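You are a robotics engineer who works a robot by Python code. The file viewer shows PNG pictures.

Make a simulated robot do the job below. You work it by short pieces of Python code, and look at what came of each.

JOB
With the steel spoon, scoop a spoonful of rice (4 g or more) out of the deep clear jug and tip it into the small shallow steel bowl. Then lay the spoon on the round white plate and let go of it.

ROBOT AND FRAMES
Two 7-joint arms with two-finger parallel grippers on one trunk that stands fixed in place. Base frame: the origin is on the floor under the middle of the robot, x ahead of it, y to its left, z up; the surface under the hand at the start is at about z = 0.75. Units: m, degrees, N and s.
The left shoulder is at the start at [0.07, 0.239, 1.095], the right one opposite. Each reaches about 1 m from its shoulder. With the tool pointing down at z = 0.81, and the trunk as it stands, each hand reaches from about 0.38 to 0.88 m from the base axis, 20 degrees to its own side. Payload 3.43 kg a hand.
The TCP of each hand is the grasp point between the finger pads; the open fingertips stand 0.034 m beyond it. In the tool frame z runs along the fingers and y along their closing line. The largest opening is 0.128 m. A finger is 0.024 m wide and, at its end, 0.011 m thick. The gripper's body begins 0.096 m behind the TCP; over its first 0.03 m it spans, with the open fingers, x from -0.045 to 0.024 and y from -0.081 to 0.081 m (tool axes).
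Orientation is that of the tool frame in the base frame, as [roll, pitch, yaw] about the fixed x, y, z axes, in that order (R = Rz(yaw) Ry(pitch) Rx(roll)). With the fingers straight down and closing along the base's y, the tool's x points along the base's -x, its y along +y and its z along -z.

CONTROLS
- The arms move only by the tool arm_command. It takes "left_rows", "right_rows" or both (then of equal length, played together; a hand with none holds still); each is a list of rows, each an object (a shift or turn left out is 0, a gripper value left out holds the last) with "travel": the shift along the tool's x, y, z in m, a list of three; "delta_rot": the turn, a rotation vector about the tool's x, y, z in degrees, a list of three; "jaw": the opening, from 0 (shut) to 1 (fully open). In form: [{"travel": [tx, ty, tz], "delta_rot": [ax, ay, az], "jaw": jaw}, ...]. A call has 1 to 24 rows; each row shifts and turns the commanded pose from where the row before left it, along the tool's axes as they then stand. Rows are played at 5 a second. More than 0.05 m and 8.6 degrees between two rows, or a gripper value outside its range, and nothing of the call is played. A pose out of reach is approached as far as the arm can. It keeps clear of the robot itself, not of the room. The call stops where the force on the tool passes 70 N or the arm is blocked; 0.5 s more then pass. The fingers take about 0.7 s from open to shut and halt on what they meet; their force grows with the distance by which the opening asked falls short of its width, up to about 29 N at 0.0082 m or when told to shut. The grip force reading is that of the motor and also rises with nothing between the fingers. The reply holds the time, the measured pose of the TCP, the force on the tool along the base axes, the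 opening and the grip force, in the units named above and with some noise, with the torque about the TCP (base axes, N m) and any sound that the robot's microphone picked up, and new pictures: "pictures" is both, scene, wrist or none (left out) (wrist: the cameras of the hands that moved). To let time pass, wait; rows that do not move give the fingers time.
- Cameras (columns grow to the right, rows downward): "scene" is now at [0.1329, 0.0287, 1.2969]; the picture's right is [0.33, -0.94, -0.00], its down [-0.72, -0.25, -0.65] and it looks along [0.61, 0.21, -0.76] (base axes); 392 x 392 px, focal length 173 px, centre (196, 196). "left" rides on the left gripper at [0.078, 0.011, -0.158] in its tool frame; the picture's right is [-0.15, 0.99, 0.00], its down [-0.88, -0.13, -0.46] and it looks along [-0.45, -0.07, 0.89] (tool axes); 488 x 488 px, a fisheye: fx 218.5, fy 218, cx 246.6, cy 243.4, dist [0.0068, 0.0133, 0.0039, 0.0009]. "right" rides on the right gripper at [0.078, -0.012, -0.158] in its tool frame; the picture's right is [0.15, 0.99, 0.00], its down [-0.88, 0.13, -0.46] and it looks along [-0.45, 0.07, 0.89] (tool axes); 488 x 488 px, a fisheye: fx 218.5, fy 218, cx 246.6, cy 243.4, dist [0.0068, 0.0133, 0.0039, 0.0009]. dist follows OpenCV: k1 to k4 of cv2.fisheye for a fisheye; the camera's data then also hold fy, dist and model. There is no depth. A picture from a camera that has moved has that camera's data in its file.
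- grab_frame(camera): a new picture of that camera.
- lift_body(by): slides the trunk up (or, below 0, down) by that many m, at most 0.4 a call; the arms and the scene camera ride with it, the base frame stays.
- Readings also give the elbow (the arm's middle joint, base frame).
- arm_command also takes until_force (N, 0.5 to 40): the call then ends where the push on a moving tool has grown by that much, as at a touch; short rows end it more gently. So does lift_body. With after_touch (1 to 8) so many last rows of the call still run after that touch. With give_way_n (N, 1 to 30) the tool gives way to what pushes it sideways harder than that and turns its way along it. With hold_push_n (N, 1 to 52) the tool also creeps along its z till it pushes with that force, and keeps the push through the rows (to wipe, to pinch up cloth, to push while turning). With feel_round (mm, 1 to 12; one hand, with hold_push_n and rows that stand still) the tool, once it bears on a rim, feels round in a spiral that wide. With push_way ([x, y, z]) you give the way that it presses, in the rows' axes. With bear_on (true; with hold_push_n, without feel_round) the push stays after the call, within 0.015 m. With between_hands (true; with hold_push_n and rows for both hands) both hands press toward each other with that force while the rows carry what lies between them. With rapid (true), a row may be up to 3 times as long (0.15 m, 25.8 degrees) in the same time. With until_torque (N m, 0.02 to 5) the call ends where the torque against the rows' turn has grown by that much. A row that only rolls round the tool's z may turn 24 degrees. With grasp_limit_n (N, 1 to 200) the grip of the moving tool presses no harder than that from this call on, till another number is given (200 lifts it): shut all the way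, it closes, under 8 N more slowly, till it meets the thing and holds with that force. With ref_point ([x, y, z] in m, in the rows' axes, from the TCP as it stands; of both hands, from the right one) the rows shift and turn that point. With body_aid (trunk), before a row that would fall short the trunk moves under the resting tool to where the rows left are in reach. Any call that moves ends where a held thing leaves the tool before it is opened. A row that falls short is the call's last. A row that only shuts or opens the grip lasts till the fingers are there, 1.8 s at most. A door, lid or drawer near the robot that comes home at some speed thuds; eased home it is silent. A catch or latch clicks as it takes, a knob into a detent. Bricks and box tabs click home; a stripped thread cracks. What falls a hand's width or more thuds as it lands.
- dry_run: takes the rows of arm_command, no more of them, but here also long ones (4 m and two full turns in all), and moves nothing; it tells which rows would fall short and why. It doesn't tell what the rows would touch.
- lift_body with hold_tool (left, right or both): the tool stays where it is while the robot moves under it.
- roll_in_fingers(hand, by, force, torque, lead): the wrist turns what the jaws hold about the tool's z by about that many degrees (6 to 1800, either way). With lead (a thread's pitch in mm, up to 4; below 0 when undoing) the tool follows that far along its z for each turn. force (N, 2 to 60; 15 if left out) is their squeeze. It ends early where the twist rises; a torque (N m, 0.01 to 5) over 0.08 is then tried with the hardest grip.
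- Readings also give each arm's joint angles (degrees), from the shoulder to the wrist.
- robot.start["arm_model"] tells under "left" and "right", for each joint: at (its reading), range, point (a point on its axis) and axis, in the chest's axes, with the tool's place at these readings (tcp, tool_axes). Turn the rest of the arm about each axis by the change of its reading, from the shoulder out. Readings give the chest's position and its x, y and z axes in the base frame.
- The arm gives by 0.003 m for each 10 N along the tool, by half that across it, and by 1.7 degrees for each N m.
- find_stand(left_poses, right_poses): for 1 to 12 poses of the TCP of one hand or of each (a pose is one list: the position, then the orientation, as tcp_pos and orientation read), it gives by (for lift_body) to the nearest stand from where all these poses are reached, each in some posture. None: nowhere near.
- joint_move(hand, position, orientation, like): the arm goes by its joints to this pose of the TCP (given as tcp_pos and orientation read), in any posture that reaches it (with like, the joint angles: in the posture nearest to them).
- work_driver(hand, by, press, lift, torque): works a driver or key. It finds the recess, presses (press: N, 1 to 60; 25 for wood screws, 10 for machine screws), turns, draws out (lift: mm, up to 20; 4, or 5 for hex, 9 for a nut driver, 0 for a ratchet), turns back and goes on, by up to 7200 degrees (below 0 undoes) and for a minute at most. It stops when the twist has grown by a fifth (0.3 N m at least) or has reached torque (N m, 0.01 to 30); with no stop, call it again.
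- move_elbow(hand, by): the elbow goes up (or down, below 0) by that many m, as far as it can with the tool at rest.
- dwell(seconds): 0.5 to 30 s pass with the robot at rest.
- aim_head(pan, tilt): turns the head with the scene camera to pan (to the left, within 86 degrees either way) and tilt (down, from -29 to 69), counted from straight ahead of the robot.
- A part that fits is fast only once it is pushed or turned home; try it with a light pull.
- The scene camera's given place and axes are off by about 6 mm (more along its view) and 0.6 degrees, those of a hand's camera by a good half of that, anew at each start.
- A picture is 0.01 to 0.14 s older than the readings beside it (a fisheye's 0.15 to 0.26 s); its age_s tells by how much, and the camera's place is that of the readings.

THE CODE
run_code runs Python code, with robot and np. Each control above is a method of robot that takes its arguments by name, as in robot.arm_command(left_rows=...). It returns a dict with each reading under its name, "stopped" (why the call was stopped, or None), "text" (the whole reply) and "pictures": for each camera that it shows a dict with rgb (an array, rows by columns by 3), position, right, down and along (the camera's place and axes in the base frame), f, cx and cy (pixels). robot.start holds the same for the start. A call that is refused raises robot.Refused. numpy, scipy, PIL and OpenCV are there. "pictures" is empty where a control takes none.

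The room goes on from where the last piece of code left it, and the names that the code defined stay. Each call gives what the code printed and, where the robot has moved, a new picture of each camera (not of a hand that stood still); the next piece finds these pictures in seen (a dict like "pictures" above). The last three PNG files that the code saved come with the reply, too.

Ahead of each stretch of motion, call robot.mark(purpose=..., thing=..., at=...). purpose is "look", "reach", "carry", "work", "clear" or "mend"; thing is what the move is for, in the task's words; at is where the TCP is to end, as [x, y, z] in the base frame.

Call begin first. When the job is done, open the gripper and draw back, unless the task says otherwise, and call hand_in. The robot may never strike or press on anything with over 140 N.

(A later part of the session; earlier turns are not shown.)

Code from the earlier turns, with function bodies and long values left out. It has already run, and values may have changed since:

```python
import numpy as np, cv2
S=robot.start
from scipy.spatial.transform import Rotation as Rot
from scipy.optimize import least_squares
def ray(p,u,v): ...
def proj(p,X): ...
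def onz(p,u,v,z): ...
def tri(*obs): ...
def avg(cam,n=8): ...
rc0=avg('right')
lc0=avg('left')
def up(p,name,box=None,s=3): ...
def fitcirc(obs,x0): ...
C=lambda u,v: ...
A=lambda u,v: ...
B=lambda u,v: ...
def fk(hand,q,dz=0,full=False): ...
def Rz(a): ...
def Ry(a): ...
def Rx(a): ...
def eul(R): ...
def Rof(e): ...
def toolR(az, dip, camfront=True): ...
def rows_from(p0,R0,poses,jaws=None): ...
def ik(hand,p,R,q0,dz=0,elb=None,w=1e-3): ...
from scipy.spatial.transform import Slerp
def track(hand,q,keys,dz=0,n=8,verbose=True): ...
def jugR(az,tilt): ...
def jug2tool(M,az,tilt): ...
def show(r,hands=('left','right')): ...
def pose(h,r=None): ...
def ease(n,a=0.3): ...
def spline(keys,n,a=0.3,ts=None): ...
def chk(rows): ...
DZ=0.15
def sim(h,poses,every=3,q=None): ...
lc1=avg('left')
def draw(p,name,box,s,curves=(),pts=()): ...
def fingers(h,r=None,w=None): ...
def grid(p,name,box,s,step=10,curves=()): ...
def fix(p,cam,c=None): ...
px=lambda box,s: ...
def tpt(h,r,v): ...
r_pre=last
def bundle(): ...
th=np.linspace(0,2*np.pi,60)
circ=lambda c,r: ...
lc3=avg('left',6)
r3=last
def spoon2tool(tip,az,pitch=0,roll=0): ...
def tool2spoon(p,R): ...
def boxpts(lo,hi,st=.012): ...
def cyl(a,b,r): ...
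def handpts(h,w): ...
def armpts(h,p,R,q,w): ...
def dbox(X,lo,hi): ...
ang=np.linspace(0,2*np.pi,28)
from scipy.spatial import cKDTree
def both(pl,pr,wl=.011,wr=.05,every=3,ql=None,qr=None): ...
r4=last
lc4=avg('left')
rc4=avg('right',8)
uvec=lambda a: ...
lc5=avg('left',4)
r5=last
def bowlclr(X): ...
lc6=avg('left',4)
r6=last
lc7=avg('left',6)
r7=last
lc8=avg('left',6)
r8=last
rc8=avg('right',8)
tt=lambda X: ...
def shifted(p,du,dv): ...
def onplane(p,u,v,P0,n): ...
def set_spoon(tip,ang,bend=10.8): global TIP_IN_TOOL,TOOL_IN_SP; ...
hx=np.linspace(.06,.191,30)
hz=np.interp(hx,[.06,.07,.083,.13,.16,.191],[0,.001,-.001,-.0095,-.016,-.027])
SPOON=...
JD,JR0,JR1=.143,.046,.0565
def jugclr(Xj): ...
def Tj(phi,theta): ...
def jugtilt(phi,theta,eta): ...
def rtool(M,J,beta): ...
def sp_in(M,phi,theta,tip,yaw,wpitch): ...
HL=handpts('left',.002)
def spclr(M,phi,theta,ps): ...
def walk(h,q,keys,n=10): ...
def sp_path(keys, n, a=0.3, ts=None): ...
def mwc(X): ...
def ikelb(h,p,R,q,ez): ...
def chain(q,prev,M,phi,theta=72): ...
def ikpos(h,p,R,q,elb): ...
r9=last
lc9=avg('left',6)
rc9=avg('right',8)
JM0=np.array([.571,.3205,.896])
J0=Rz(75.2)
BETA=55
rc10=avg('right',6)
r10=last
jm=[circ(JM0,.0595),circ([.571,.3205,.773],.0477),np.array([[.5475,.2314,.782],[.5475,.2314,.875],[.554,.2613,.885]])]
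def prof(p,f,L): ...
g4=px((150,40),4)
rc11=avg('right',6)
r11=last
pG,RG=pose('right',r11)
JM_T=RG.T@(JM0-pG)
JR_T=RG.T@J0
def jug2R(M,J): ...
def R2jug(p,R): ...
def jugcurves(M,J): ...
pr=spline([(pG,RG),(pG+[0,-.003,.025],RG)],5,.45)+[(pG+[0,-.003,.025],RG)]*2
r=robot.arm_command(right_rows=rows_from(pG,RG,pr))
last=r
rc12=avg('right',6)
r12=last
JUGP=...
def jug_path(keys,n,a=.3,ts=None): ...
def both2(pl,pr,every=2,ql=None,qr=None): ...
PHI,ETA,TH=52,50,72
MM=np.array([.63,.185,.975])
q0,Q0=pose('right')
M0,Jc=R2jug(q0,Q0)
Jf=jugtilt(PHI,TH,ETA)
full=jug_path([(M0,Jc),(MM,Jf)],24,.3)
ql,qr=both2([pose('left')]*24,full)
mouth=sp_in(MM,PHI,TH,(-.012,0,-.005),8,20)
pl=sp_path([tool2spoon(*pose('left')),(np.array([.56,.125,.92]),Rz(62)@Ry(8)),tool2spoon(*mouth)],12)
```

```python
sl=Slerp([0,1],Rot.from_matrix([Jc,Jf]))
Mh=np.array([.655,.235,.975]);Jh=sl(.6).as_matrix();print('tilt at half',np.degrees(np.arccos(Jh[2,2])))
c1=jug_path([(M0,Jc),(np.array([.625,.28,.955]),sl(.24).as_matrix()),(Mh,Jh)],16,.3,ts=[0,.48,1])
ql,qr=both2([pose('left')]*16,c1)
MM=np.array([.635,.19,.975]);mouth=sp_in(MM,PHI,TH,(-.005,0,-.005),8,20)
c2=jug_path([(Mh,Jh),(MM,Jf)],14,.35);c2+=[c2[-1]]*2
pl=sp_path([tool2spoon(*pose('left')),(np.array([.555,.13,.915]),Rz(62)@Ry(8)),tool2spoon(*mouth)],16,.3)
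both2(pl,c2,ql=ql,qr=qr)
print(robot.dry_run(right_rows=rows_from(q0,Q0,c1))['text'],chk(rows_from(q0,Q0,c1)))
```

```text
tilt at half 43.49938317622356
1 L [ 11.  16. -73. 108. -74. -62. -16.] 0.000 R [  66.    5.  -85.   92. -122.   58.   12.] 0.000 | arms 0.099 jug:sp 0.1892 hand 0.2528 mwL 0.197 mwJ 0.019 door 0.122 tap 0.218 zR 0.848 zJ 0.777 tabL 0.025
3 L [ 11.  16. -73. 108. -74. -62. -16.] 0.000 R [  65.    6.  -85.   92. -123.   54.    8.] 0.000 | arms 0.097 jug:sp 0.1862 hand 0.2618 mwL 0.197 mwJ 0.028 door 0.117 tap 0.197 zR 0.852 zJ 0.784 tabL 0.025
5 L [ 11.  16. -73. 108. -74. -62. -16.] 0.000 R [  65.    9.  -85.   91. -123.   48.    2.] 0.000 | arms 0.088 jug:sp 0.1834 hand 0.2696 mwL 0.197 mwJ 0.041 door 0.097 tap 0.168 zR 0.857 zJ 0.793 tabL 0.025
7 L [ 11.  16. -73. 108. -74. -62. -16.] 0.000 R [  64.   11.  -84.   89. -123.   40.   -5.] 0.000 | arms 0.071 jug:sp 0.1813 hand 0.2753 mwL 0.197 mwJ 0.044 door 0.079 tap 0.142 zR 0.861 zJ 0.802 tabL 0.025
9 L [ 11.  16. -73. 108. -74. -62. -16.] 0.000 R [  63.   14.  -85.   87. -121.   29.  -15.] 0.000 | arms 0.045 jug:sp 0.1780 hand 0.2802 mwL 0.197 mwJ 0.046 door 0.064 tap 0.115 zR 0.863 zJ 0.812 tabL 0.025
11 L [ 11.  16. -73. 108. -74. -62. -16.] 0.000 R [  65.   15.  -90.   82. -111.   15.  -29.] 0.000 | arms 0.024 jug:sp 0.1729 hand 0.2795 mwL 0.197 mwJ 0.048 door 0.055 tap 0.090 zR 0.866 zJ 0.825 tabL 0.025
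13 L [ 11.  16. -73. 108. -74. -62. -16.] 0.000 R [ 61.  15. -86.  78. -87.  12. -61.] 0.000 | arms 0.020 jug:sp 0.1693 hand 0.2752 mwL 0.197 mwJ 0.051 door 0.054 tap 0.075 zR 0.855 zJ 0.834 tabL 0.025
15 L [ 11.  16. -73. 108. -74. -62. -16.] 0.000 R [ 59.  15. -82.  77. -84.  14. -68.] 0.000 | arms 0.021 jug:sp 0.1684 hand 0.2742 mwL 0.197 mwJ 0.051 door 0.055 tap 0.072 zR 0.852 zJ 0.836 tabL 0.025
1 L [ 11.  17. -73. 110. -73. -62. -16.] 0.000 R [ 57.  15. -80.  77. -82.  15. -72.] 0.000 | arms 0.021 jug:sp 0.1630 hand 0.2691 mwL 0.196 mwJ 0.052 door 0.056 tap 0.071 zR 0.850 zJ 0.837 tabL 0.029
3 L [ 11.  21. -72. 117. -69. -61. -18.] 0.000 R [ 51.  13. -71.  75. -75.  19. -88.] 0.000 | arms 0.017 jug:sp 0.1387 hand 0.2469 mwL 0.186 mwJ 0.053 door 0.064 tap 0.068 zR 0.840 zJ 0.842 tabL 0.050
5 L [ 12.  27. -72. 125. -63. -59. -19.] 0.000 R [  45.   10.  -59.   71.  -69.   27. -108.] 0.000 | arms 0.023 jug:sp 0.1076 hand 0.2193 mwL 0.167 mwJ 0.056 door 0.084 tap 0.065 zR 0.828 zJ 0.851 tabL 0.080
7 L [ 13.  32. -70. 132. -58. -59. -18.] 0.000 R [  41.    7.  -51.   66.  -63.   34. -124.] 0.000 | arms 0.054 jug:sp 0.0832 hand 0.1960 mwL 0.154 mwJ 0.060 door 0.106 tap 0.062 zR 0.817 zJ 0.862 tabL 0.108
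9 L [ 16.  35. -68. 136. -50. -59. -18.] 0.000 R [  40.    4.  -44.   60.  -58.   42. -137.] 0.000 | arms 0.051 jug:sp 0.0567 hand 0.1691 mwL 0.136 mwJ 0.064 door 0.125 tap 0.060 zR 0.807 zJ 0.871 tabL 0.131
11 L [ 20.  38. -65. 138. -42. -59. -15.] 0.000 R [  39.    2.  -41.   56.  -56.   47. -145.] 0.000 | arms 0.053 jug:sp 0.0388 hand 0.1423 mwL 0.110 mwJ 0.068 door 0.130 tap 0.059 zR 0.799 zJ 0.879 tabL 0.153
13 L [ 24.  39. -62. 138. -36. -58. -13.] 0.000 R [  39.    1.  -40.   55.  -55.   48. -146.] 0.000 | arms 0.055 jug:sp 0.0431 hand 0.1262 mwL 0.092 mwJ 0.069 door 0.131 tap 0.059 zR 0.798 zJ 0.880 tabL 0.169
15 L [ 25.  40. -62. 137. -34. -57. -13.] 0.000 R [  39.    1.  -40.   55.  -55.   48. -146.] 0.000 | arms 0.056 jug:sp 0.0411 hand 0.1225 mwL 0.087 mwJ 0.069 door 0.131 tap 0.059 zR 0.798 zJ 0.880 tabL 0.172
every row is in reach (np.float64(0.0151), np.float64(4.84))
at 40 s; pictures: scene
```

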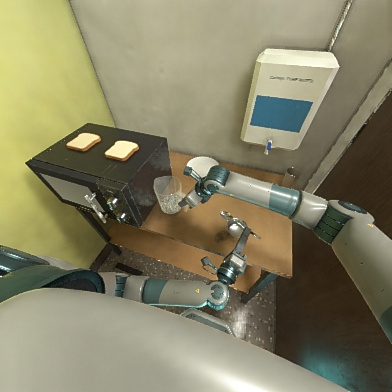

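```python
Mh=np.array([.655,.24,.985])
c1=jug_path([(M0,Jc),(np.array([.625,.282,.96]),sl(.24).as_matrix()),(Mh,Jh)],16,.3,ts=[0,.48,1])
p0,R0=pose('left')
l1=sp_path([tool2spoon(p0,R0),(np.array([.535,.105,.865]),Rz(64)@Ry(2))],16,.4)
ql,qr=both2(l1,c1,every=4)
pl=sp_path([tool2spoon(*l1[-1]),(np.array([.56,.14,.93]),Rz(61)@Ry(10)),tool2spoon(*mouth)],16,.3)
c2=jug_path([(Mh,Jh),(MM,Jf)],14,.35);c2+=[c2[-1]]*2
both2(pl,c2,ql=ql,qr=qr,every=3)
lr=rows_from(p0,R0,l1);rr_=rows_from(q0,Q0,c1)
d=robot.dry_run(left_rows=lr,right_rows=rr_)['text'];print(d)
if d.startswith('every'):
    r=robot.arm_command(left_rows=lr,right_rows=rr_);last=r;show(r)
    rc13=avg('right',4);r13=last
    grid(fix(rc13,'right'),'a.png',(150,40,350,310),4,curves=jugcurves(*R2jug(*pose('right')))+fingers('right'))
```

```text
3 L [ 11.  18. -73. 109. -73. -62. -16.] 0.000 R [  66.    6.  -85.   92. -123.   54.    8.] 0.000 | arms 0.095 jug:sp 0.1838 hand 0.2602 mwL 0.196 mwJ 0.027 door 0.117 tap 0.198 zR 0.854 zJ 0.785 tabL 0.029
7 L [ 10.  21. -74. 114. -73. -61. -16.] 0.000 R [  64.   11.  -84.   89. -123.   40.   -5.] 0.000 | arms 0.061 jug:sp 0.1733 hand 0.2711 mwL 0.193 mwJ 0.042 door 0.081 tap 0.143 zR 0.866 zJ 0.808 tabL 0.044
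11 L [  9.  25. -74. 118. -72. -59. -15.] 0.000 R [  65.   15.  -89.   83. -112.   16.  -27.] 0.000 | arms 0.030 jug:sp 0.1641 hand 0.2693 mwL 0.188 mwJ 0.044 door 0.057 tap 0.091 zR 0.874 zJ 0.833 tabL 0.059
15 L [  9.  26. -74. 119. -72. -59. -15.] 0.000 R [ 61.  15. -85.  78. -85.  12. -64.] 0.000 | arms 0.047 jug:sp 0.1611 hand 0.2653 mwL 0.186 mwJ 0.046 door 0.056 tap 0.073 zR 0.862 zJ 0.846 tabL 0.063
2 L [ 10.  27. -74. 122. -70. -59. -16.] 0.000 R [ 57.  14. -79.  77. -80.  15. -76.] 0.000 | arms 0.039 jug:sp 0.1467 hand 0.2527 mwL 0.181 mwJ 0.048 door 0.059 tap 0.070 zR 0.855 zJ 0.848 tabL 0.070
5 L [ 13.  31. -72. 130. -60. -59. -19.] 0.000 R [  46.   10.  -60.   72.  -69.   26. -106.] 0.000 | arms 0.037 jug:sp 0.1014 hand 0.2135 mwL 0.158 mwJ 0.053 door 0.083 tap 0.063 zR 0.834 zJ 0.858 tabL 0.100
8 L [ 17.  35. -69. 136. -51. -59. -18.] 0.000 R [  40.    5.  -47.   64.  -60.   38. -130.] 0.000 | arms 0.042 jug:sp 0.0621 hand 0.1749 mwL 0.133 mwJ 0.061 door 0.117 tap 0.060 zR 0.815 zJ 0.869 tabL 0.130
11 L [ 22.  38. -64. 138. -40. -59. -15.] 0.000 R [  39.    2.  -41.   56.  -55.   47. -145.] 0.000 | arms 0.052 jug:sp 0.0417 hand 0.1403 mwL 0.103 mwJ 0.068 door 0.129 tap 0.059 zR 0.800 zJ 0.879 tabL 0.159
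14 L [ 25.  40. -62. 137. -35. -57. -13.] 0.000 R [  39.    1.  -40.   55.  -55.   48. -146.] 0.000 | arms 0.056 jug:sp 0.0416 hand 0.1231 mwL 0.087 mwJ 0.069 door 0.130 tap 0.059 zR 0.798 zJ 0.880 tabL 0.172
15 L [ 25.  40. -62. 137. -34. -57. -13.] 0.000 R [  39.    1.  -40.   55.  -55.   48. -146.] 0.000 | arms 0.056 jug:sp 0.0411 hand 0.1225 mwL 0.086 mwJ 0.069 door 0.130 tap 0.059 zR 0.798 zJ 0.880 tabL 0.172
every row is in reach
t 43.8 stopped None
left [0.4495, -0.0039, 0.8608] [88.7, -8.8, 72.0] F [0.0, 0.0, -0.7] T [-0.02, 0.01, -0.01] w 0.0016 29.3 q [8.4, 25.8, -74.3, 118.1, -73.7, -58.5, -14.0] elbow [0.1356, 0.3945, 0.8585]
right [0.6875, 0.1791, 0.9084] [123.7, -54.9, 132.4] F [0.0, -0.5, -3.0] T [-0.3, 0.08, 0.0] w 0.0217 29.3 q [78.1, 12.0, -114.7, 78.4, -97.3, -10.2, -30.2] elbow [0.4852, -0.2996, 1.1529]
{"left joints allow a turn about the tool's z of": [180.0, -250.0], "right joints allow a turn about the tool's z of": [200.0, -200.0], 'trunk travel left (down, up)': [-0.731, 0.209], 'chest position': [0.0046, 0.0002, 1.2519]}
at 44 s; pictures: scene, right, left, a.png
```

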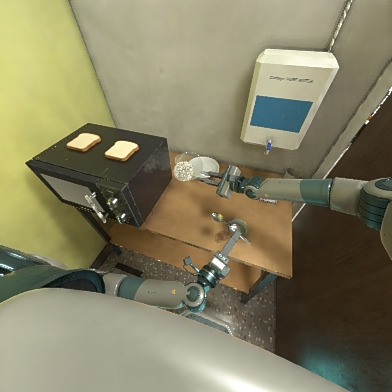

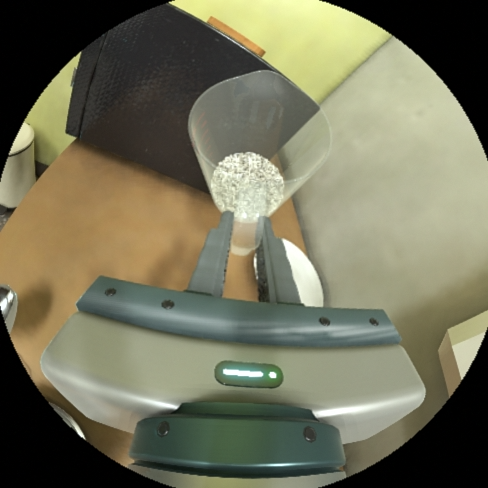

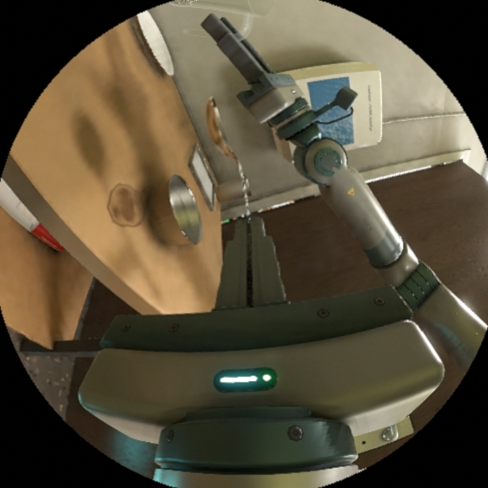

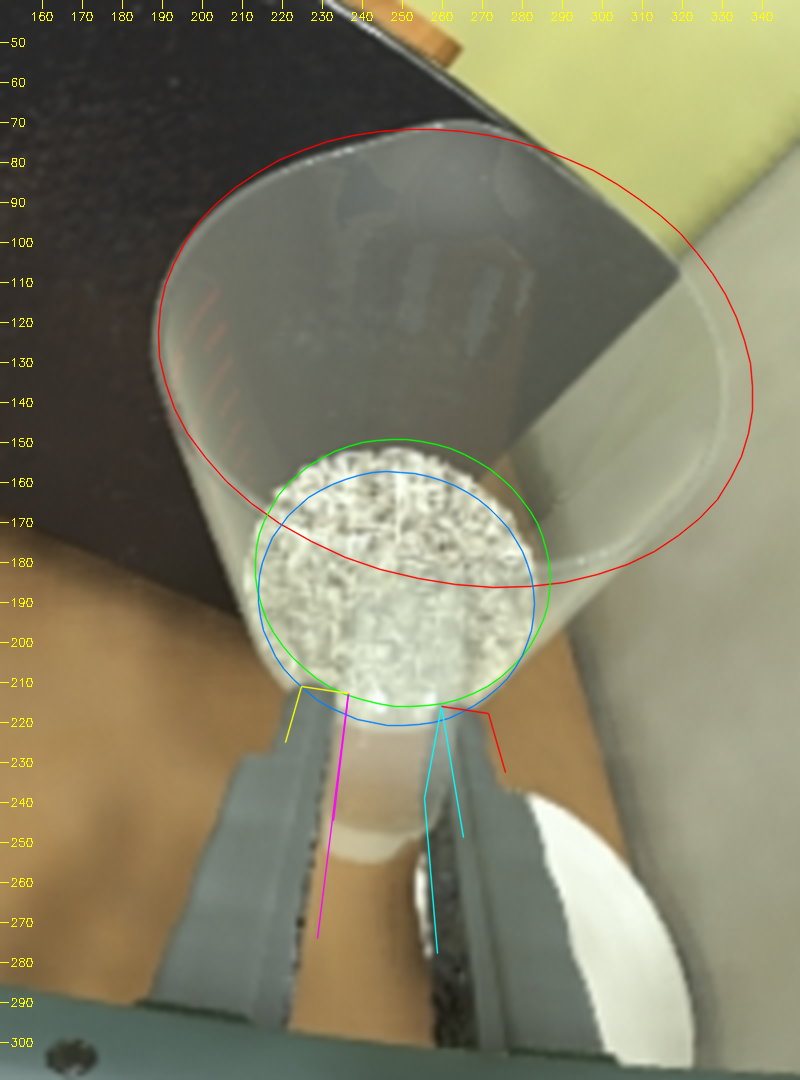

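```python
def mount(h,pairs):
    P_=[];Rs=[]
    for pic,r_ in pairs:
        p,R=pose(h,r_);c=fix(pic,h);P_.append(R.T@(c['position']-p));Rs.append(R.T@np.c_[c['right'],c['down'],c['along']])
    print(np.array(P_).std(0).round(4));return np.mean(P_,0),Rot.from_matrix(Rs).mean().as_matrix()
MT={'right':mount('right',[(rc0,S),(rc4,r4),(rc8,r8),(rc9,r9),(rc10,r10),(rc11,r11),(rc12,r12),(rc13,r13)]),'left':mount('left',[(lc0,S),(lc1,r_pre),(lc3,r3),(lc4,r4),(lc5,r5),(lc6,r6),(lc7,r7),(lc8,r8),(lc9,r9)])}
def camat(pic,h,p=np.zeros(3),R=np.eye(3)):
    q=dict(pic);q['position']=p+R@MT[h][0];q['right'],q['down'],q['along']=(R@MT[h][1]).T;return q
th2=np.linspace(0,2*np.pi,720)
def fitjug(pic,rimpts,spout,tip,basepts=(),ref=None):
    c=camat(pic,'right')
    def jp(x):
        D=Rot.from_rotvec(x[:3]).as_matrix();return D@JM_T+x[3:],D@JR_T
    def res(x):
        M,J=jp(x);o=[]
        q=proj(c,M+np.c_[.0592*np.cos(th2),.0592*np.sin(th2),0*th2]@J.T)
        o+=[np.hypot(*(q-np.array(g4(*uv))).T).min() for uv in rimpts]
        q=proj(c,M+np.c_[.0485*np.cos(th2),.0485*np.sin(th2),0*th2-.143]@J.T)
        o+=[np.hypot(*(q-np.array(g4(*uv))).T).min() for uv in basepts]
        o+=list(proj(c,M+J@[.067,0,0])[0]-g4(*spout));o+=list((proj(c,M+J@[-.098,0,-.112])[0]-g4(*tip))*.7)
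        return np.r_[o,x[3:]/.002,x[:3]/.3]
    s=least_squares(res,np.full(6,1e-4),diff_step=None,x_scale=[.01]*3+[.001]*3,jac='3-point');print('rot(tool axes)',np.degrees(s.x[:3]).round(1),'shift',(s.x[3:]*1000).round(1),'res',np.round(s.fun,1));return jp(s.x)
fA=fitjug(rc12,[(153,330),(175,250),(260,172),(700,265),(742,380),(700,505),(610,563),(500,577),(400,562)],(468,108),(372,852))
fB=fitjug(rc13,[(152,335),(175,255),(260,180),(685,275),(727,385),(690,500),(610,558)],(460,120),(365,860))
a=np.hstack([rc12['rgb'][55:265,180:345],rc13['rgb'][55:265,180:345]]);up(a,'a.png',None,4)
```

```text
[0.0007 0.0005 0.0006]
[0.0006 0.0011 0.0011]
rot(tool axes) [ 2.1  0.3 -1.8] shift [0.2 3.4 1.1] res [ 0.6  0.3  1.8  0.1  0.2  1.   0.9  0.3  1.2  1.3  0.9  0.2  1.1  0.1
  1.7  0.5  0.1  0.  -0.1]
rot(tool axes) [ 2.1 -0.8 -1.8] shift [-1.3  2.   2.4] res [ 0.5  0.5  1.3  0.3  0.1  0.2  0.3  0.8  1.4  0.4  0.8 -0.7  1.   1.2
  0.1 -0.  -0.1]
at 44 s; pictures: a.png
```

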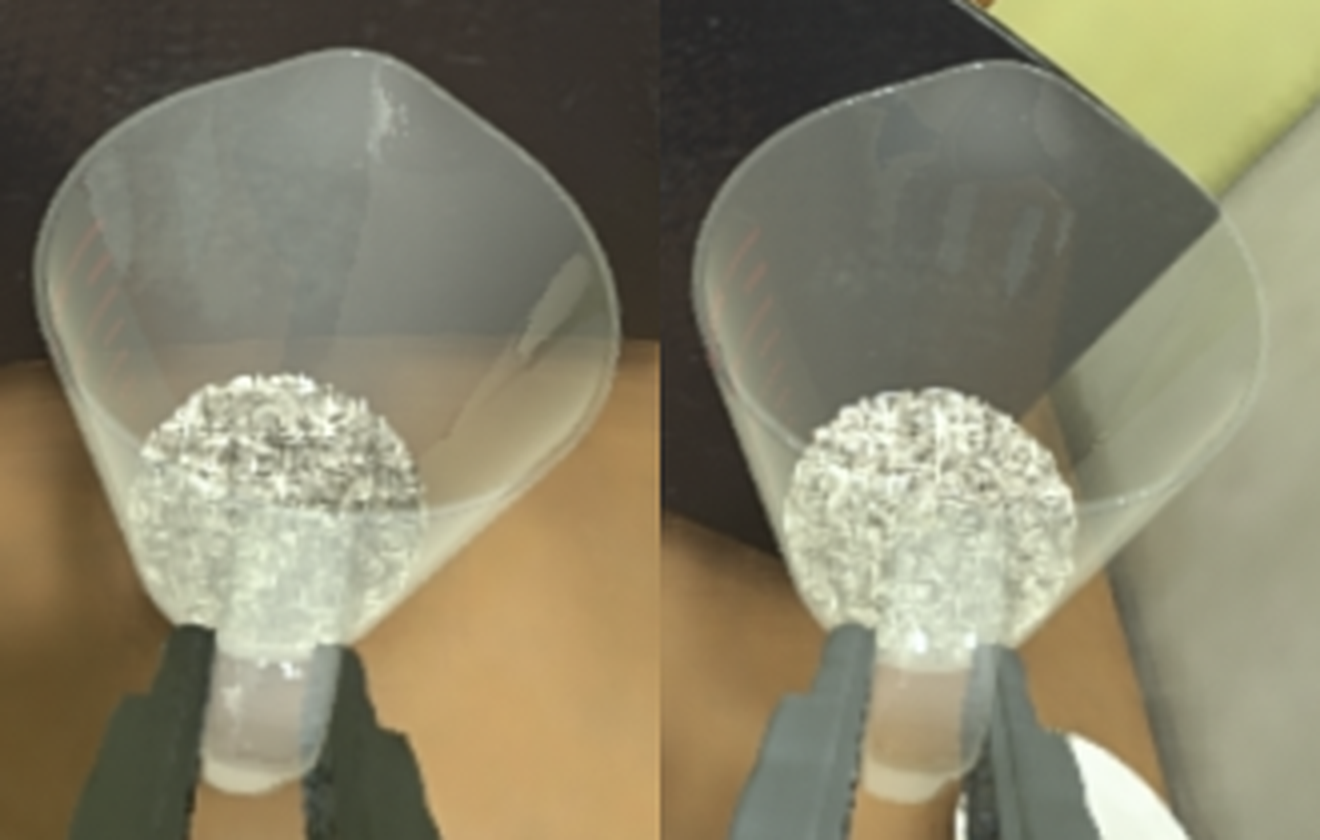

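```python
# follow the small change in the grip
Dr=fB[1]@fA[1].T;JM_T0,JR_T0=JM_T.copy(),JR_T.copy()
JM_T=JM_T0+(fB[0]-fA[0]);JR_T=Dr@JR_T0
TH=76;MM=np.array([.635,.19,.975]);Jf=jugtilt(PHI,TH,ETA)
q0,Q0=pose('right');p0,R0=pose('left')
mouth=sp_in(MM,PHI,TH,(-.005,0,-.008),8,18)
c2=jug_path([R2jug(q0,Q0),(MM,Jf)],14,.35);c2+=[c2[-1]]*2
pl=sp_path([tool2spoon(p0,R0),(np.array([.56,.14,.93]),Rz(61)@Ry(10)),tool2spoon(*mouth)],16,.3)
ql,qr=both2(pl,c2,every=3)
lr=rows_from(p0,R0,pl);rr_=rows_from(q0,Q0,c2);print(chk(lr),chk(rr_))
d=robot.dry_run(left_rows=lr,right_rows=rr_)['text'];print(d)
```

```text
2 L [  9.  27. -74. 122. -70. -59. -16.] 0.000 R [  79.   11. -118.   76. -102.  -16.  -25.] 0.000 | arms 0.041 jug:sp 0.1475 hand 0.2548 mwL 0.184 mwJ 0.048 door 0.080 tap 0.068 zR 0.854 zJ 0.843 tabL 0.072
5 L [ 12.  31. -71. 130. -60. -59. -19.] 0.000 R [  77.   10. -121.   70. -110.  -29.  -23.] 0.000 | arms 0.042 jug:sp 0.1039 hand 0.2164 mwL 0.161 mwJ 0.052 door 0.088 tap 0.062 zR 0.830 zJ 0.856 tabL 0.101
8 L [ 16.  34. -68. 136. -51. -59. -18.] 0.000 R [  73.    7. -122.   60. -116.  -44.  -22.] 0.000 | arms 0.045 jug:sp 0.0657 hand 0.1784 mwL 0.135 mwJ 0.059 door 0.105 tap 0.061 zR 0.809 zJ 0.871 tabL 0.128
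11 L [ 21.  38. -64. 137. -41. -58. -16.] 0.000 R [  70.    5. -123.   51. -121.  -55.  -21.] 0.000 | arms 0.058 jug:sp 0.0422 hand 0.1426 mwL 0.107 mwJ 0.067 door 0.123 tap 0.061 zR 0.791 zJ 0.885 tabL 0.153
14 L [ 24.  40. -62. 136. -36. -56. -14.] 0.000 R [  69.    4. -123.   49. -121.  -56.  -21.] 0.000 | arms 0.060 jug:sp 0.0410 hand 0.1236 mwL 0.091 mwJ 0.068 door 0.123 tap 0.061 zR 0.790 zJ 0.887 tabL 0.164
15 L [ 24.  40. -62. 136. -36. -56. -14.] 0.000 R [  69.    4. -123.   49. -121.  -56.  -21.] 0.000 | arms 0.060 jug:sp 0.0406 hand 0.1231 mwL 0.090 mwJ 0.068 door 0.123 tap 0.061 zR 0.790 zJ 0.887 tabL 0.165
(np.float64(0.0187), np.float64(1.69)) (np.float64(0.0029), np.float64(3.88))
every row is in reach
at 44 s; pictures: scene
```

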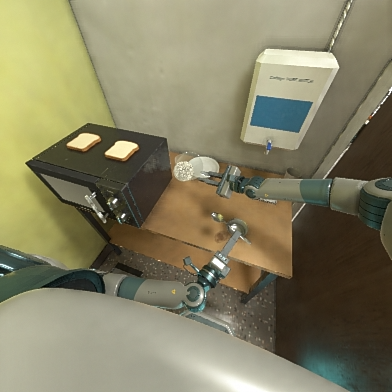

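```python
robot.mark(purpose='work',thing='rice in the deep clear jug',at=mouth[0].tolist())
r=robot.arm_command(left_rows=lr,right_rows=rr_);last=r;show(r)
rc14=avg('right',4);lc14=avg('left',4);sc14=avg('scene',4);r14=last
def spooncurves(p,R):
    t,Q=tool2spoon(p,R);return [t+SPOON[:28]@Q.T,t+np.c_[-hx,0*hx,hz]@Q.T,t+np.c_[np.linspace(0,-.06,15),np.zeros(15),-.011*(1-np.abs(np.linspace(-1,1,15))**2.5)]@Q.T]
def views(rc,lc,sc,rbox=(100,40,350,280),lbox=(130,0,350,240),sbox=(150,140,250,240),draw_=True):
    cv=jugcurves(*R2jug(*pose('right')))+spooncurves(*pose('left')) if draw_ else ()
    grid(camat(rc,'right',*pose('right')),'a.png',rbox,4,curves=cv)
    grid(camat(lc,'left',*pose('left')),'b.png',lbox,4,curves=cv)
    grid(fix(sc,'scene'),'c.png',sbox,9,curves=cv)
views(rc14,lc14,sc14)
```

```text
t 48.0 stopped None
left [0.5436, 0.0862, 0.9988] [91.1, 7.0, 68.1] F [0.2, 0.0, -0.3] T [-0.02, -0.01, 0.02] w 0.0016 28.7 q [23.1, 39.5, -62.6, 136.1, -37.7, -56.0, -13.2] elbow [0.2214, 0.4896, 0.9355]
right [0.7022, 0.1642, 0.9094] [76.9, -40.0, 177.3] F [-0.4, 0.5, -2.4] T [-0.28, -0.04, 0.02] w 0.0218 29.0 q [68.7, 5.2, -121.1, 51.3, -121.4, -55.1, -23.1] elbow [0.4631, -0.2502, 1.079]
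{"left joints allow a turn about the tool's z of": [210.0, -220.0], "right joints allow a turn about the tool's z of": [190.0, -160.0], 'trunk travel left (down, up)': [-0.731, 0.209], 'chest position': [0.0052, 0.0013, 1.2512]}
at 48 s; pictures: scene, right, left, a.png, b.png, c.png
```

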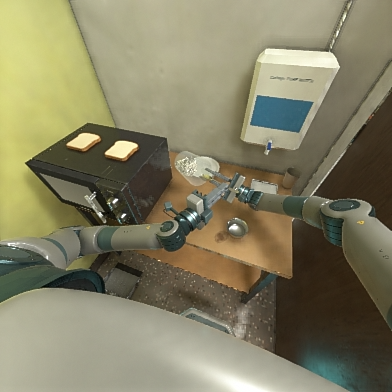

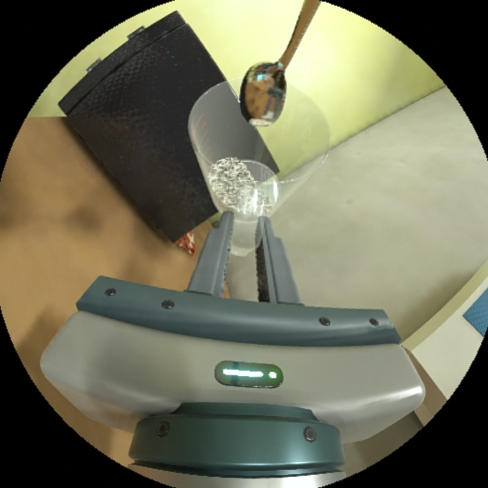

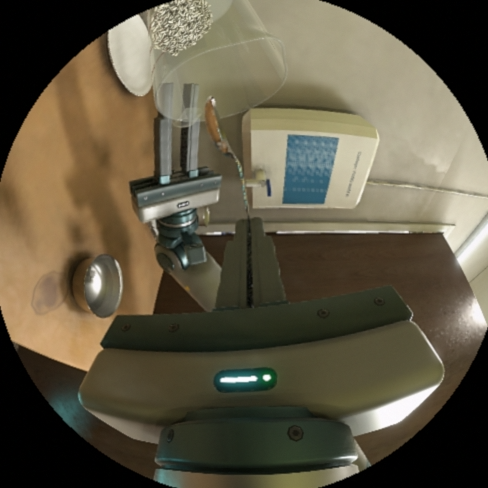

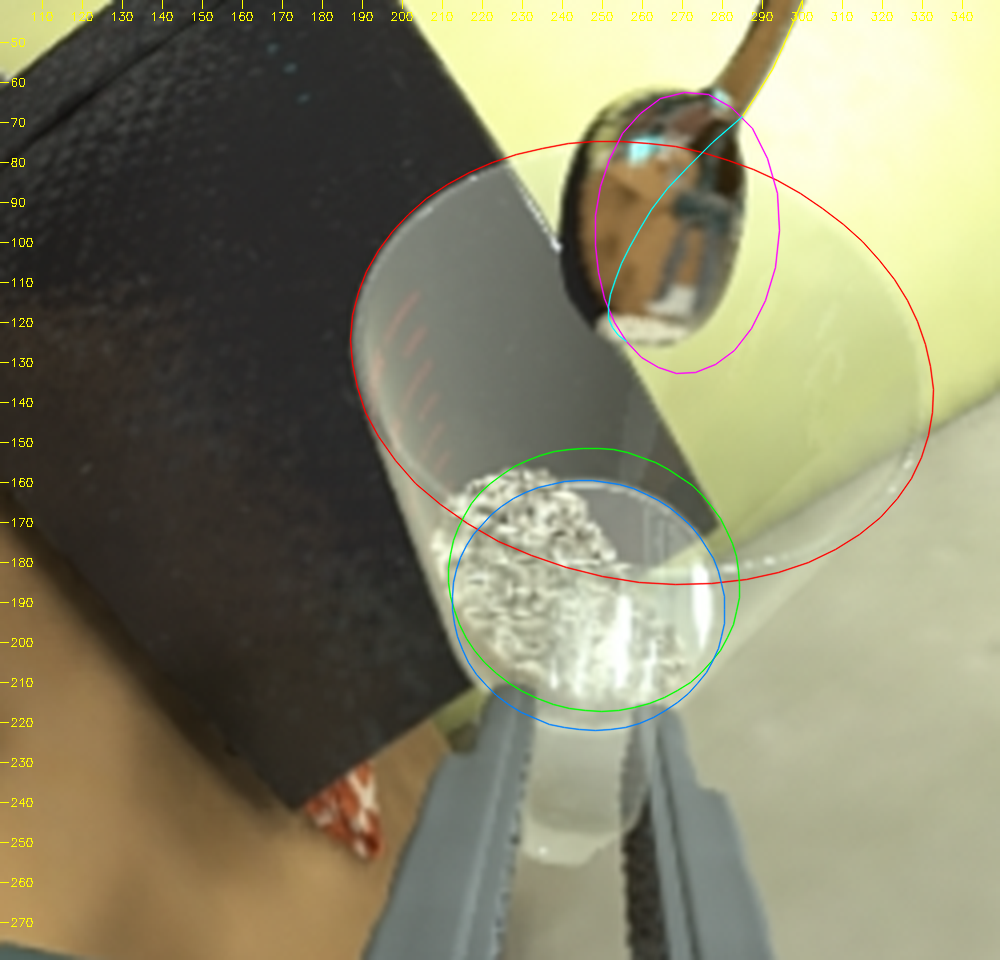

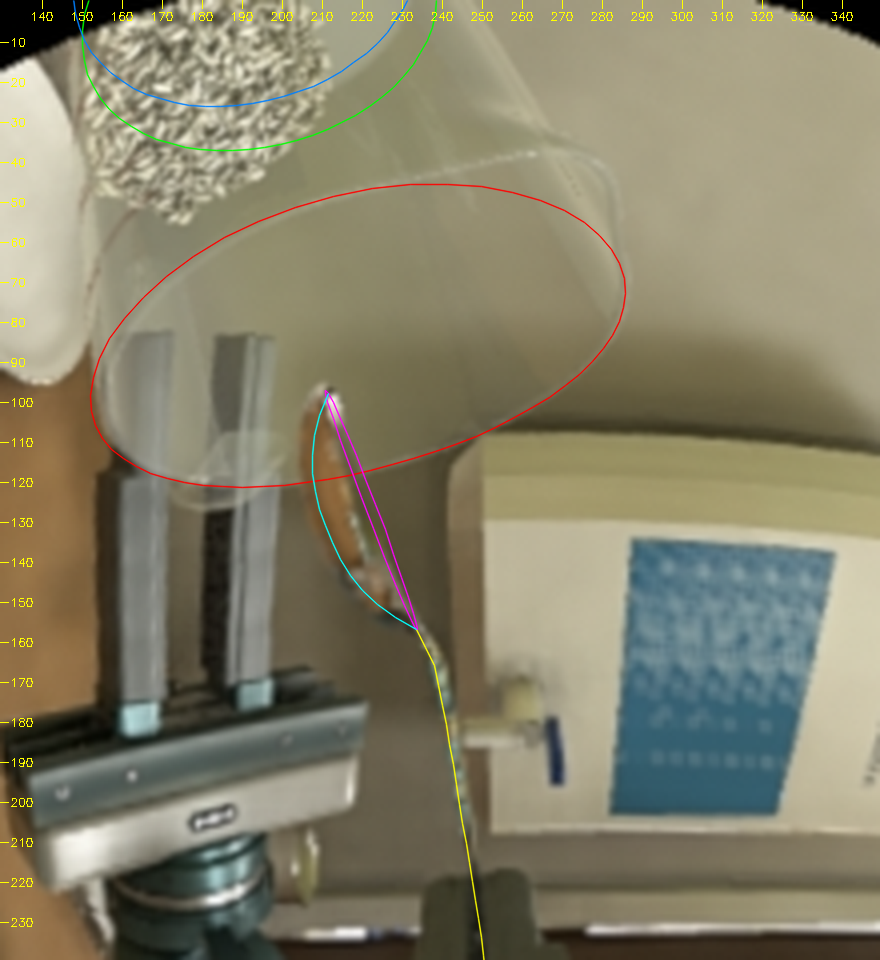

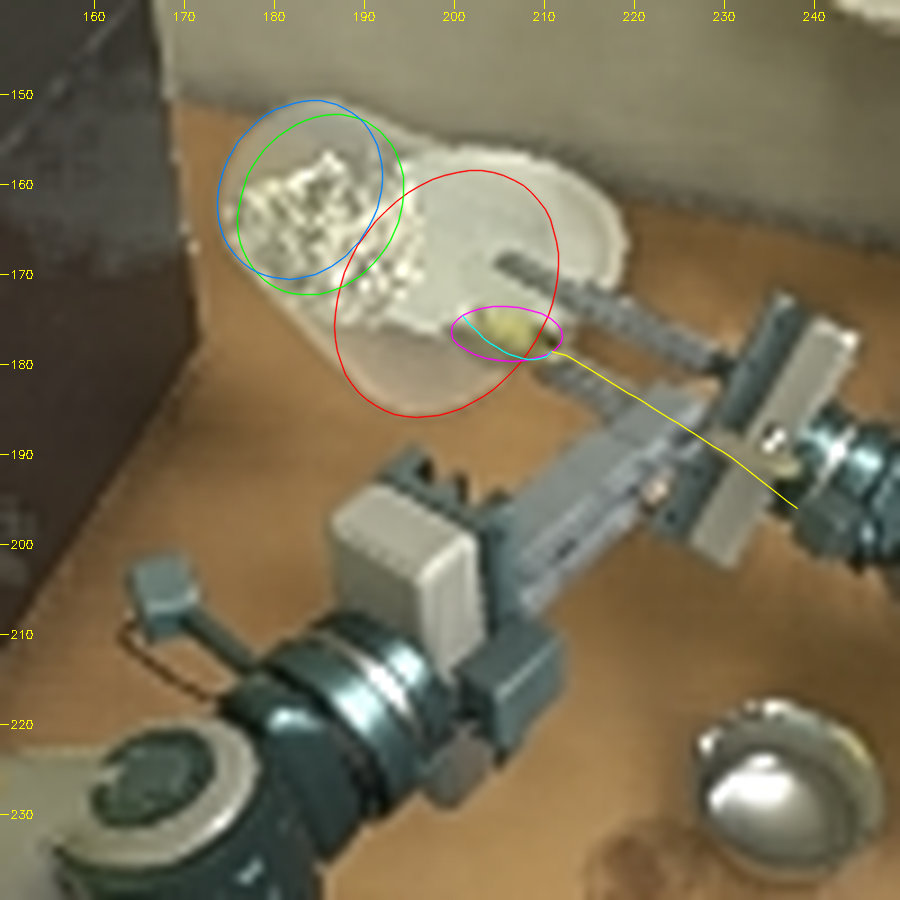

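```python
def enh(p):
    q=dict(p);a=p['rgb'].astype(np.float32);b=cv2.GaussianBlur(a,(0,0),4);q['rgb']=np.clip(b*.7+30+(a-b)*3,0,255).astype(np.uint8);return q
rc14=avg('right',12);lc14=avg('left',12)
grid(enh(rc14),'a.png',(175,0,345,240),5);grid(enh(lc14),'b.png',(135,0,305,180),6)
```

```text
at 48 s; pictures: a.png, b.png
```

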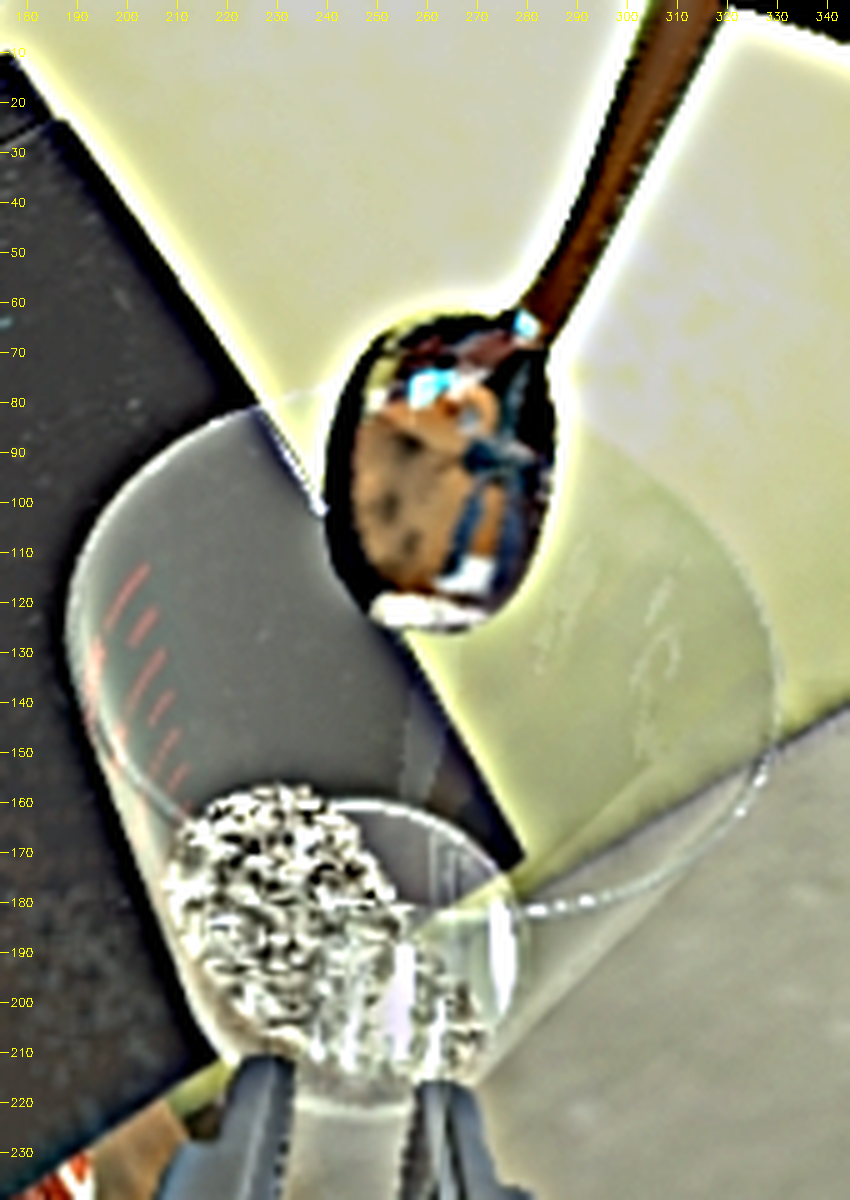

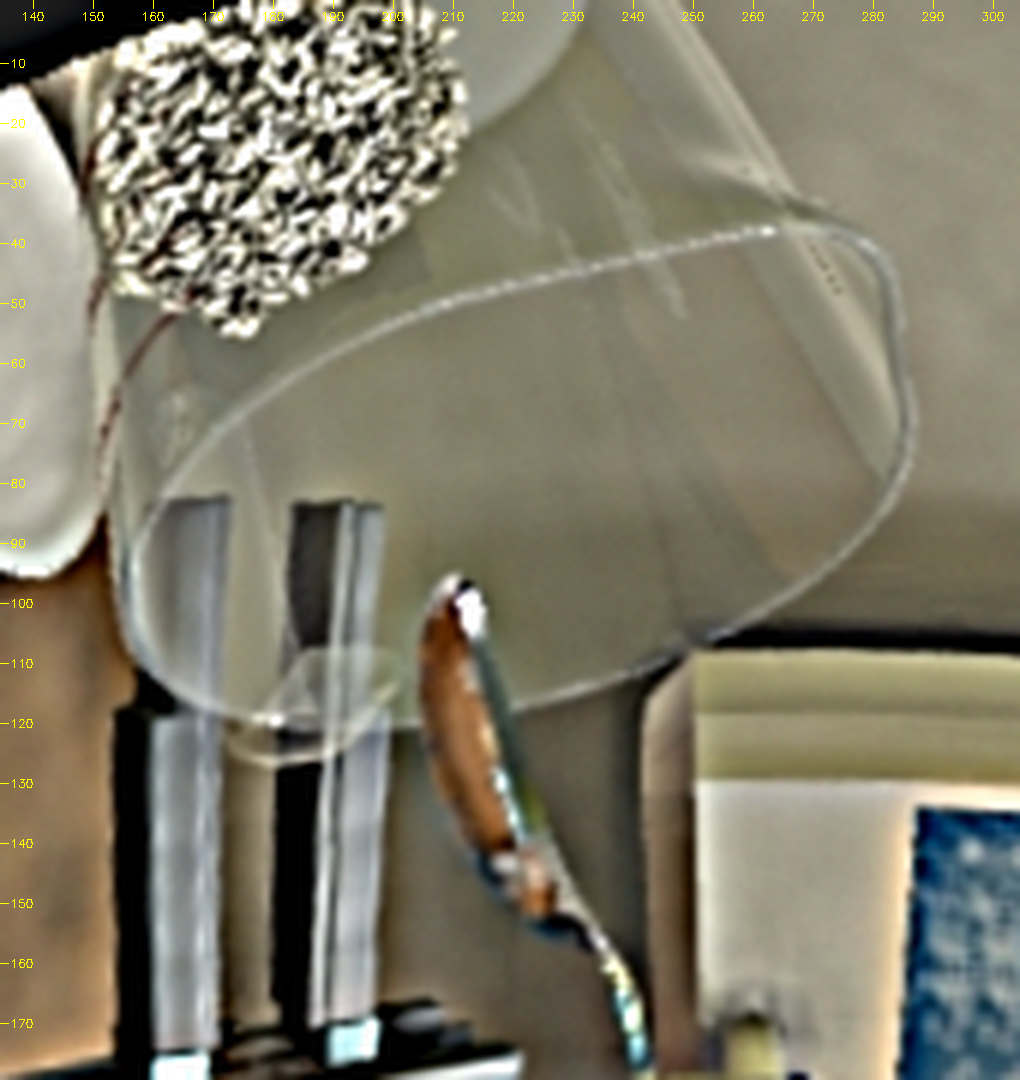

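```python
fr=px((175,0),5);fl=px((135,0),6)
pL_,RL_=pose('left');pR_,RR_=pose('right')
cL=camat(lc14,'left',pL_,RL_);cR=camat(rc14,'right',pR_,RR_)
rimR=[(70,620),(100,520),(170,445),(735,555),(775,700),(765,770),(740,810),(670,875),(587,901),(545,910),(450,917),(180,815),(115,750)]
baseR=[(350,804),(420,818),(480,858),(340,1110),(390,1113)]
rimL=[(130,600),(160,500),(250,405),(350,343),(440,305),(905,460),(850,540),(750,615),(650,668),(560,698),(400,725),(272,719),(170,690)]
baseL=[(480,128),(540,80),(578,25)]
spR=[(557,470),(548,545),(520,595),(480,625),(440,633),(553,400)]
def dcurve(c,X,f,L): q=proj(c,X);return [np.hypot(*(q-np.array(f(*uv))).T).min() for uv in L]
Mn,Jn=R2jug(pR_,RR_);tn,Qn=tool2spoon(pL_,RL_)
def unpack(x):
    return Mn+x[:3],Rot.from_rotvec(x[3:6]).as_matrix()@Jn,tn+x[6:9],Rot.from_rotvec(x[9:12]).as_matrix()@Qn,x[12:15]
ell=np.c_[-.03+.03*np.cos(th2),.02*np.sin(th2),0*th2]
def res(x):
    M,J,t,Q,off=unpack(x);c2_=dict(cR);c2_['position']=cR['position']+off
    rim=M+np.c_[.0585*np.cos(th2),.0585*np.sin(th2),0*th2]@J.T;base=M+np.c_[.0475*np.cos(th2),.0475*np.sin(th2),0*th2-.143]@J.T
    o=dcurve(c2_,rim,fr,rimR)+dcurve(c2_,base,fr,baseR)+dcurve(cL,rim,fl,rimL)+dcurve(cL,base,fl,baseL)+dcurve(c2_,t+ell@Q.T,fr,spR)
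    o+=list(proj(cL,t)[0]-fl(460,578))+list(proj(cL,t+Q@[-.06,0,0])[0]-fl(585,925))+list(proj(c2_,t+Q@[-.06,0,0])[0]-fr(535,328))
    o+=dcurve(c2_,t+np.c_[-np.linspace(.06,.19,300),np.zeros(300),np.interp(np.linspace(.06,.19,300),hx,hz)]@Q.T,fr,[(680,20),(630,130),(585,225)])
    o+=list(proj(cL,M+J@[.067,0,0])[0]-fl(865,235))
    grip=RL_.T@(t+Q@[-.131,0,-.0098]-pL_);o+=[grip[1]/.0005]
    return np.r_[o,x[:3]/.006,x[3:6]/.06,x[6:9]/.006,x[9:12]/.06,off/.002]
s=least_squares(res,np.full(15,1e-4),x_scale=[.001]*3+[.01]*3+[.001]*3+[.01]*3+[.001]*3,jac='3-point',loss='soft_l1')
print((s.x[:3]*1e3).round(1),np.degrees(s.x[3:6]).round(1),'spoon',(s.x[6:9]*1e3).round(1),np.degrees(s.x[9:12]).round(1),'off',(s.x[12:]*1e3).round(1));print(s.fun.round(1))
Mf,Jff,tf,Qf,off=unpack(s.x)
print('tilt',np.degrees(np.arccos(Jff[2,2])),'phi',np.degrees(np.arctan2(-Jff[1,2],-Jff[0,2])),Mf)
print('spoon in tool',RL_.T@(tf-pL_),eul(Qf),eul(Qn),'grip',RL_.T@(tf+Qf@[-.131,0,-.0098]-pL_))
phi_=np.degrees(np.arctan2(-Jff[1,2],-Jff[0,2]));th_=np.degrees(np.arccos(Jff[2,2]));T=Tj(phi_,th_)
def wallhits(c,u,v):
    o,d=ray(c,u,v);X=(o+np.outer(np.linspace(.05,.5,4500),d)-Mf)@T;f=np.hypot(X[:,1],X[:,2])-np.interp(X[:,0],[0,.143],[.057,.046]);ins=(f<0)&(X[:,0]<.143)&(X[:,0]>0);i=np.where(ins)[0]
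    return (X[i[0]].round(3),X[i[-1]].round(3)) if len(i) else None
for q in[(110,290),(235,335),(360,268),(450,180),(468,120),(455,20),(100,150)]:print('L',q,wallhits(cL,*fl(*q)))
for q in[(165,890),(210,810),(280,785),(340,815),(395,890),(480,1010)]:print('R',q,wallhits(cR,*fr(*q)))
```

```text
[1.6 0.4 1.9] [-0.3  1.2 -1. ] spoon [-5.2  3.6  0.6] [1.  1.7 3.6] off [ 1.8 -1.1  1.4]
[ 0.2  0.1  0.2  0.2  1.4  0.1  0.2  0.8  0.3  0.1  0.8  0.1  0.1  0.1
  0.1  0.2  0.5  0.2  0.   0.1  0.4  0.5  0.4  0.2  0.9  0.8  0.2  0.3
  0.2  0.4  1.4  0.6  0.5  0.3  1.   0.4  0.4  0.3  0.4  0.7 -0.3 -0.8
  1.9  2.2 -2.4  0.2  0.2  0.3  0.2 -3.9  3.4  0.   0.3  0.1  0.3 -0.1
  0.3 -0.3 -0.9  0.6  0.1  0.3  0.5  1.1  0.9 -0.5  0.7]
tilt 75.28745411452188 phi 50.42316650046532 [0.63404248 0.19140505 0.97741272]
spoon in tool [ 0.12934625 -0.01484522  0.03984052] [ 2.16279699 17.82365416 64.31983351] [ 0.11487    17.88460352 60.06122849] grip [-8.62248077e-04  1.40416403e-06  3.07650683e-02]
L (110, 290) None
L (235, 335) (array([ 0.014,  0.049, -0.026]), array([ 0.09, -0.03, -0.04]))
L (360, 268) (array([ 0.012,  0.055, -0.009]), array([ 0.112, -0.046, -0.015]))
L (450, 180) (array([0.023, 0.055, 0.003]), array([ 0.13 , -0.046,  0.009]))
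L (468, 120) (array([0.034, 0.054, 0.008]), array([ 0.143, -0.042,  0.016]))
L (455, 20) (array([0.059, 0.051, 0.011]), array([ 0.143, -0.013,  0.019]))
L (100, 150) None
R (165, 890) None
R (210, 810) (array([ 0.   , -0.016, -0.054]), array([ 0.106,  0.042, -0.024]))
R (280, 785) (array([ 0.   , -0.017, -0.043]), array([ 0.121,  0.048, -0.   ]))
R (340, 815) (array([ 0.   , -0.026, -0.038]), array([0.143, 0.042, 0.017]))
R (395, 890) (array([ 0.   , -0.04 , -0.038]), array([0.143, 0.013, 0.017]))
R (480, 1010) (array([ 0.051, -0.05 , -0.018]), array([ 0.143, -0.03 ,  0.018]))
at 48 s; pictures: none, as the robot has not moved
```

```python
# adopt the fit (jug as seen in the left hand's frame)
JM_T=RR_.T@(Mf-pR_);JR_T=RR_.T@Jff
TIP_IN_TOOL=RL_.T@(tf-pL_);TOOL_IN_SP=(Rz(eul(Qf)[2])@Ry(eul(Qf)[1])@Rx(.8)).T@RL_
JR1=.057
rng=np.random.default_rng(0);U=rng.uniform([0,-.057,-.057],[.143,.057,.057],(200000,3));U=U[np.hypot(U[:,1],U[:,2])<np.interp(U[:,0],[0,.143],[.057,.046])];dV=.143*.114**2/200000
def surf(theta):
    a=np.radians(90-theta+35);n=np.array([-np.sin(a),0,np.cos(a)]);v=np.sort(U@n);return n,v[int(132e-6/dV)]
Bp=rng.uniform([-.06,-.02,-.0095],[0,.02,.012],(6000,3));rho=np.hypot((Bp[:,0]+.03)/.03,Bp[:,1]/.02)
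cav=Bp[(rho<1)&(Bp[:,2]<0)&(Bp[:,2]>-.0095*(1-np.minimum(rho,1)**2.5))];print('level capacity ml',len(cav)/6000*.06*.04*.0215*1e6)
def rel(x): return np.array(x[:3]),Rz(x[3])@Ry(x[4])   # spoon in the tilted-jug frame
def relclr(x):
    t,Q=rel(x);R=Q@TOOL_IN_SP;p=t-R@TIP_IN_TOOL
    def sd(X):
        c=jugclr(X);out=((np.hypot(X[:,1],X[:,2])>np.interp(X[:,0],[0,JD],[JR1,JR0]))|(X[:,0]>JD))&(X[:,0]>0)&(np.hypot(X[:,1],X[:,2])<.075);return np.where(out,-c,c).min()
    return sd(t+SPOON@Q.T),sd(p+HL@R.T)
def buried(x,theta):
    n,d=surf(theta);t,Q=rel(x);h=(t+cav@Q.T)@n-d;return (h<0).mean(),-(t@n-d)
from scipy.optimize import differential_evolution
for theta in(75,82,88):
    n,d=surf(theta)
    def f(x):
        a,b=relclr(x);t,Q=rel(x);return ((t+cav@Q.T)@n-d).mean()+20*(max(0,.004-a)+max(0,.005-b))
    o=differential_evolution(f,[(.1,.14),(-.015,.025),(-.046,-.02),(5,32),(5,32)],seed=1,maxiter=40,popsize=12,polish=False)
    print(theta,o.x.round(4),np.round(relclr(o.x),4),np.round(buried(o.x,theta),3))
```

```text
level capacity ml 9.494399999999999
75 [ 1.38000e-01  9.60000e-03 -3.85000e-02  2.10542e+01  1.51634e+01] [0.004  0.0055] [0.749 0.033]
82 [ 1.38100e-01  1.18000e-02 -3.74000e-02  2.08118e+01  1.28838e+01] [0.004  0.0052] [0.832 0.033]
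88 [ 1.38000e-01  9.50000e-03 -3.83000e-02  2.06598e+01  1.42425e+01] [0.004  0.0051] [0.886 0.033]
at 48 s; pictures: none, as the robot has not moved
```

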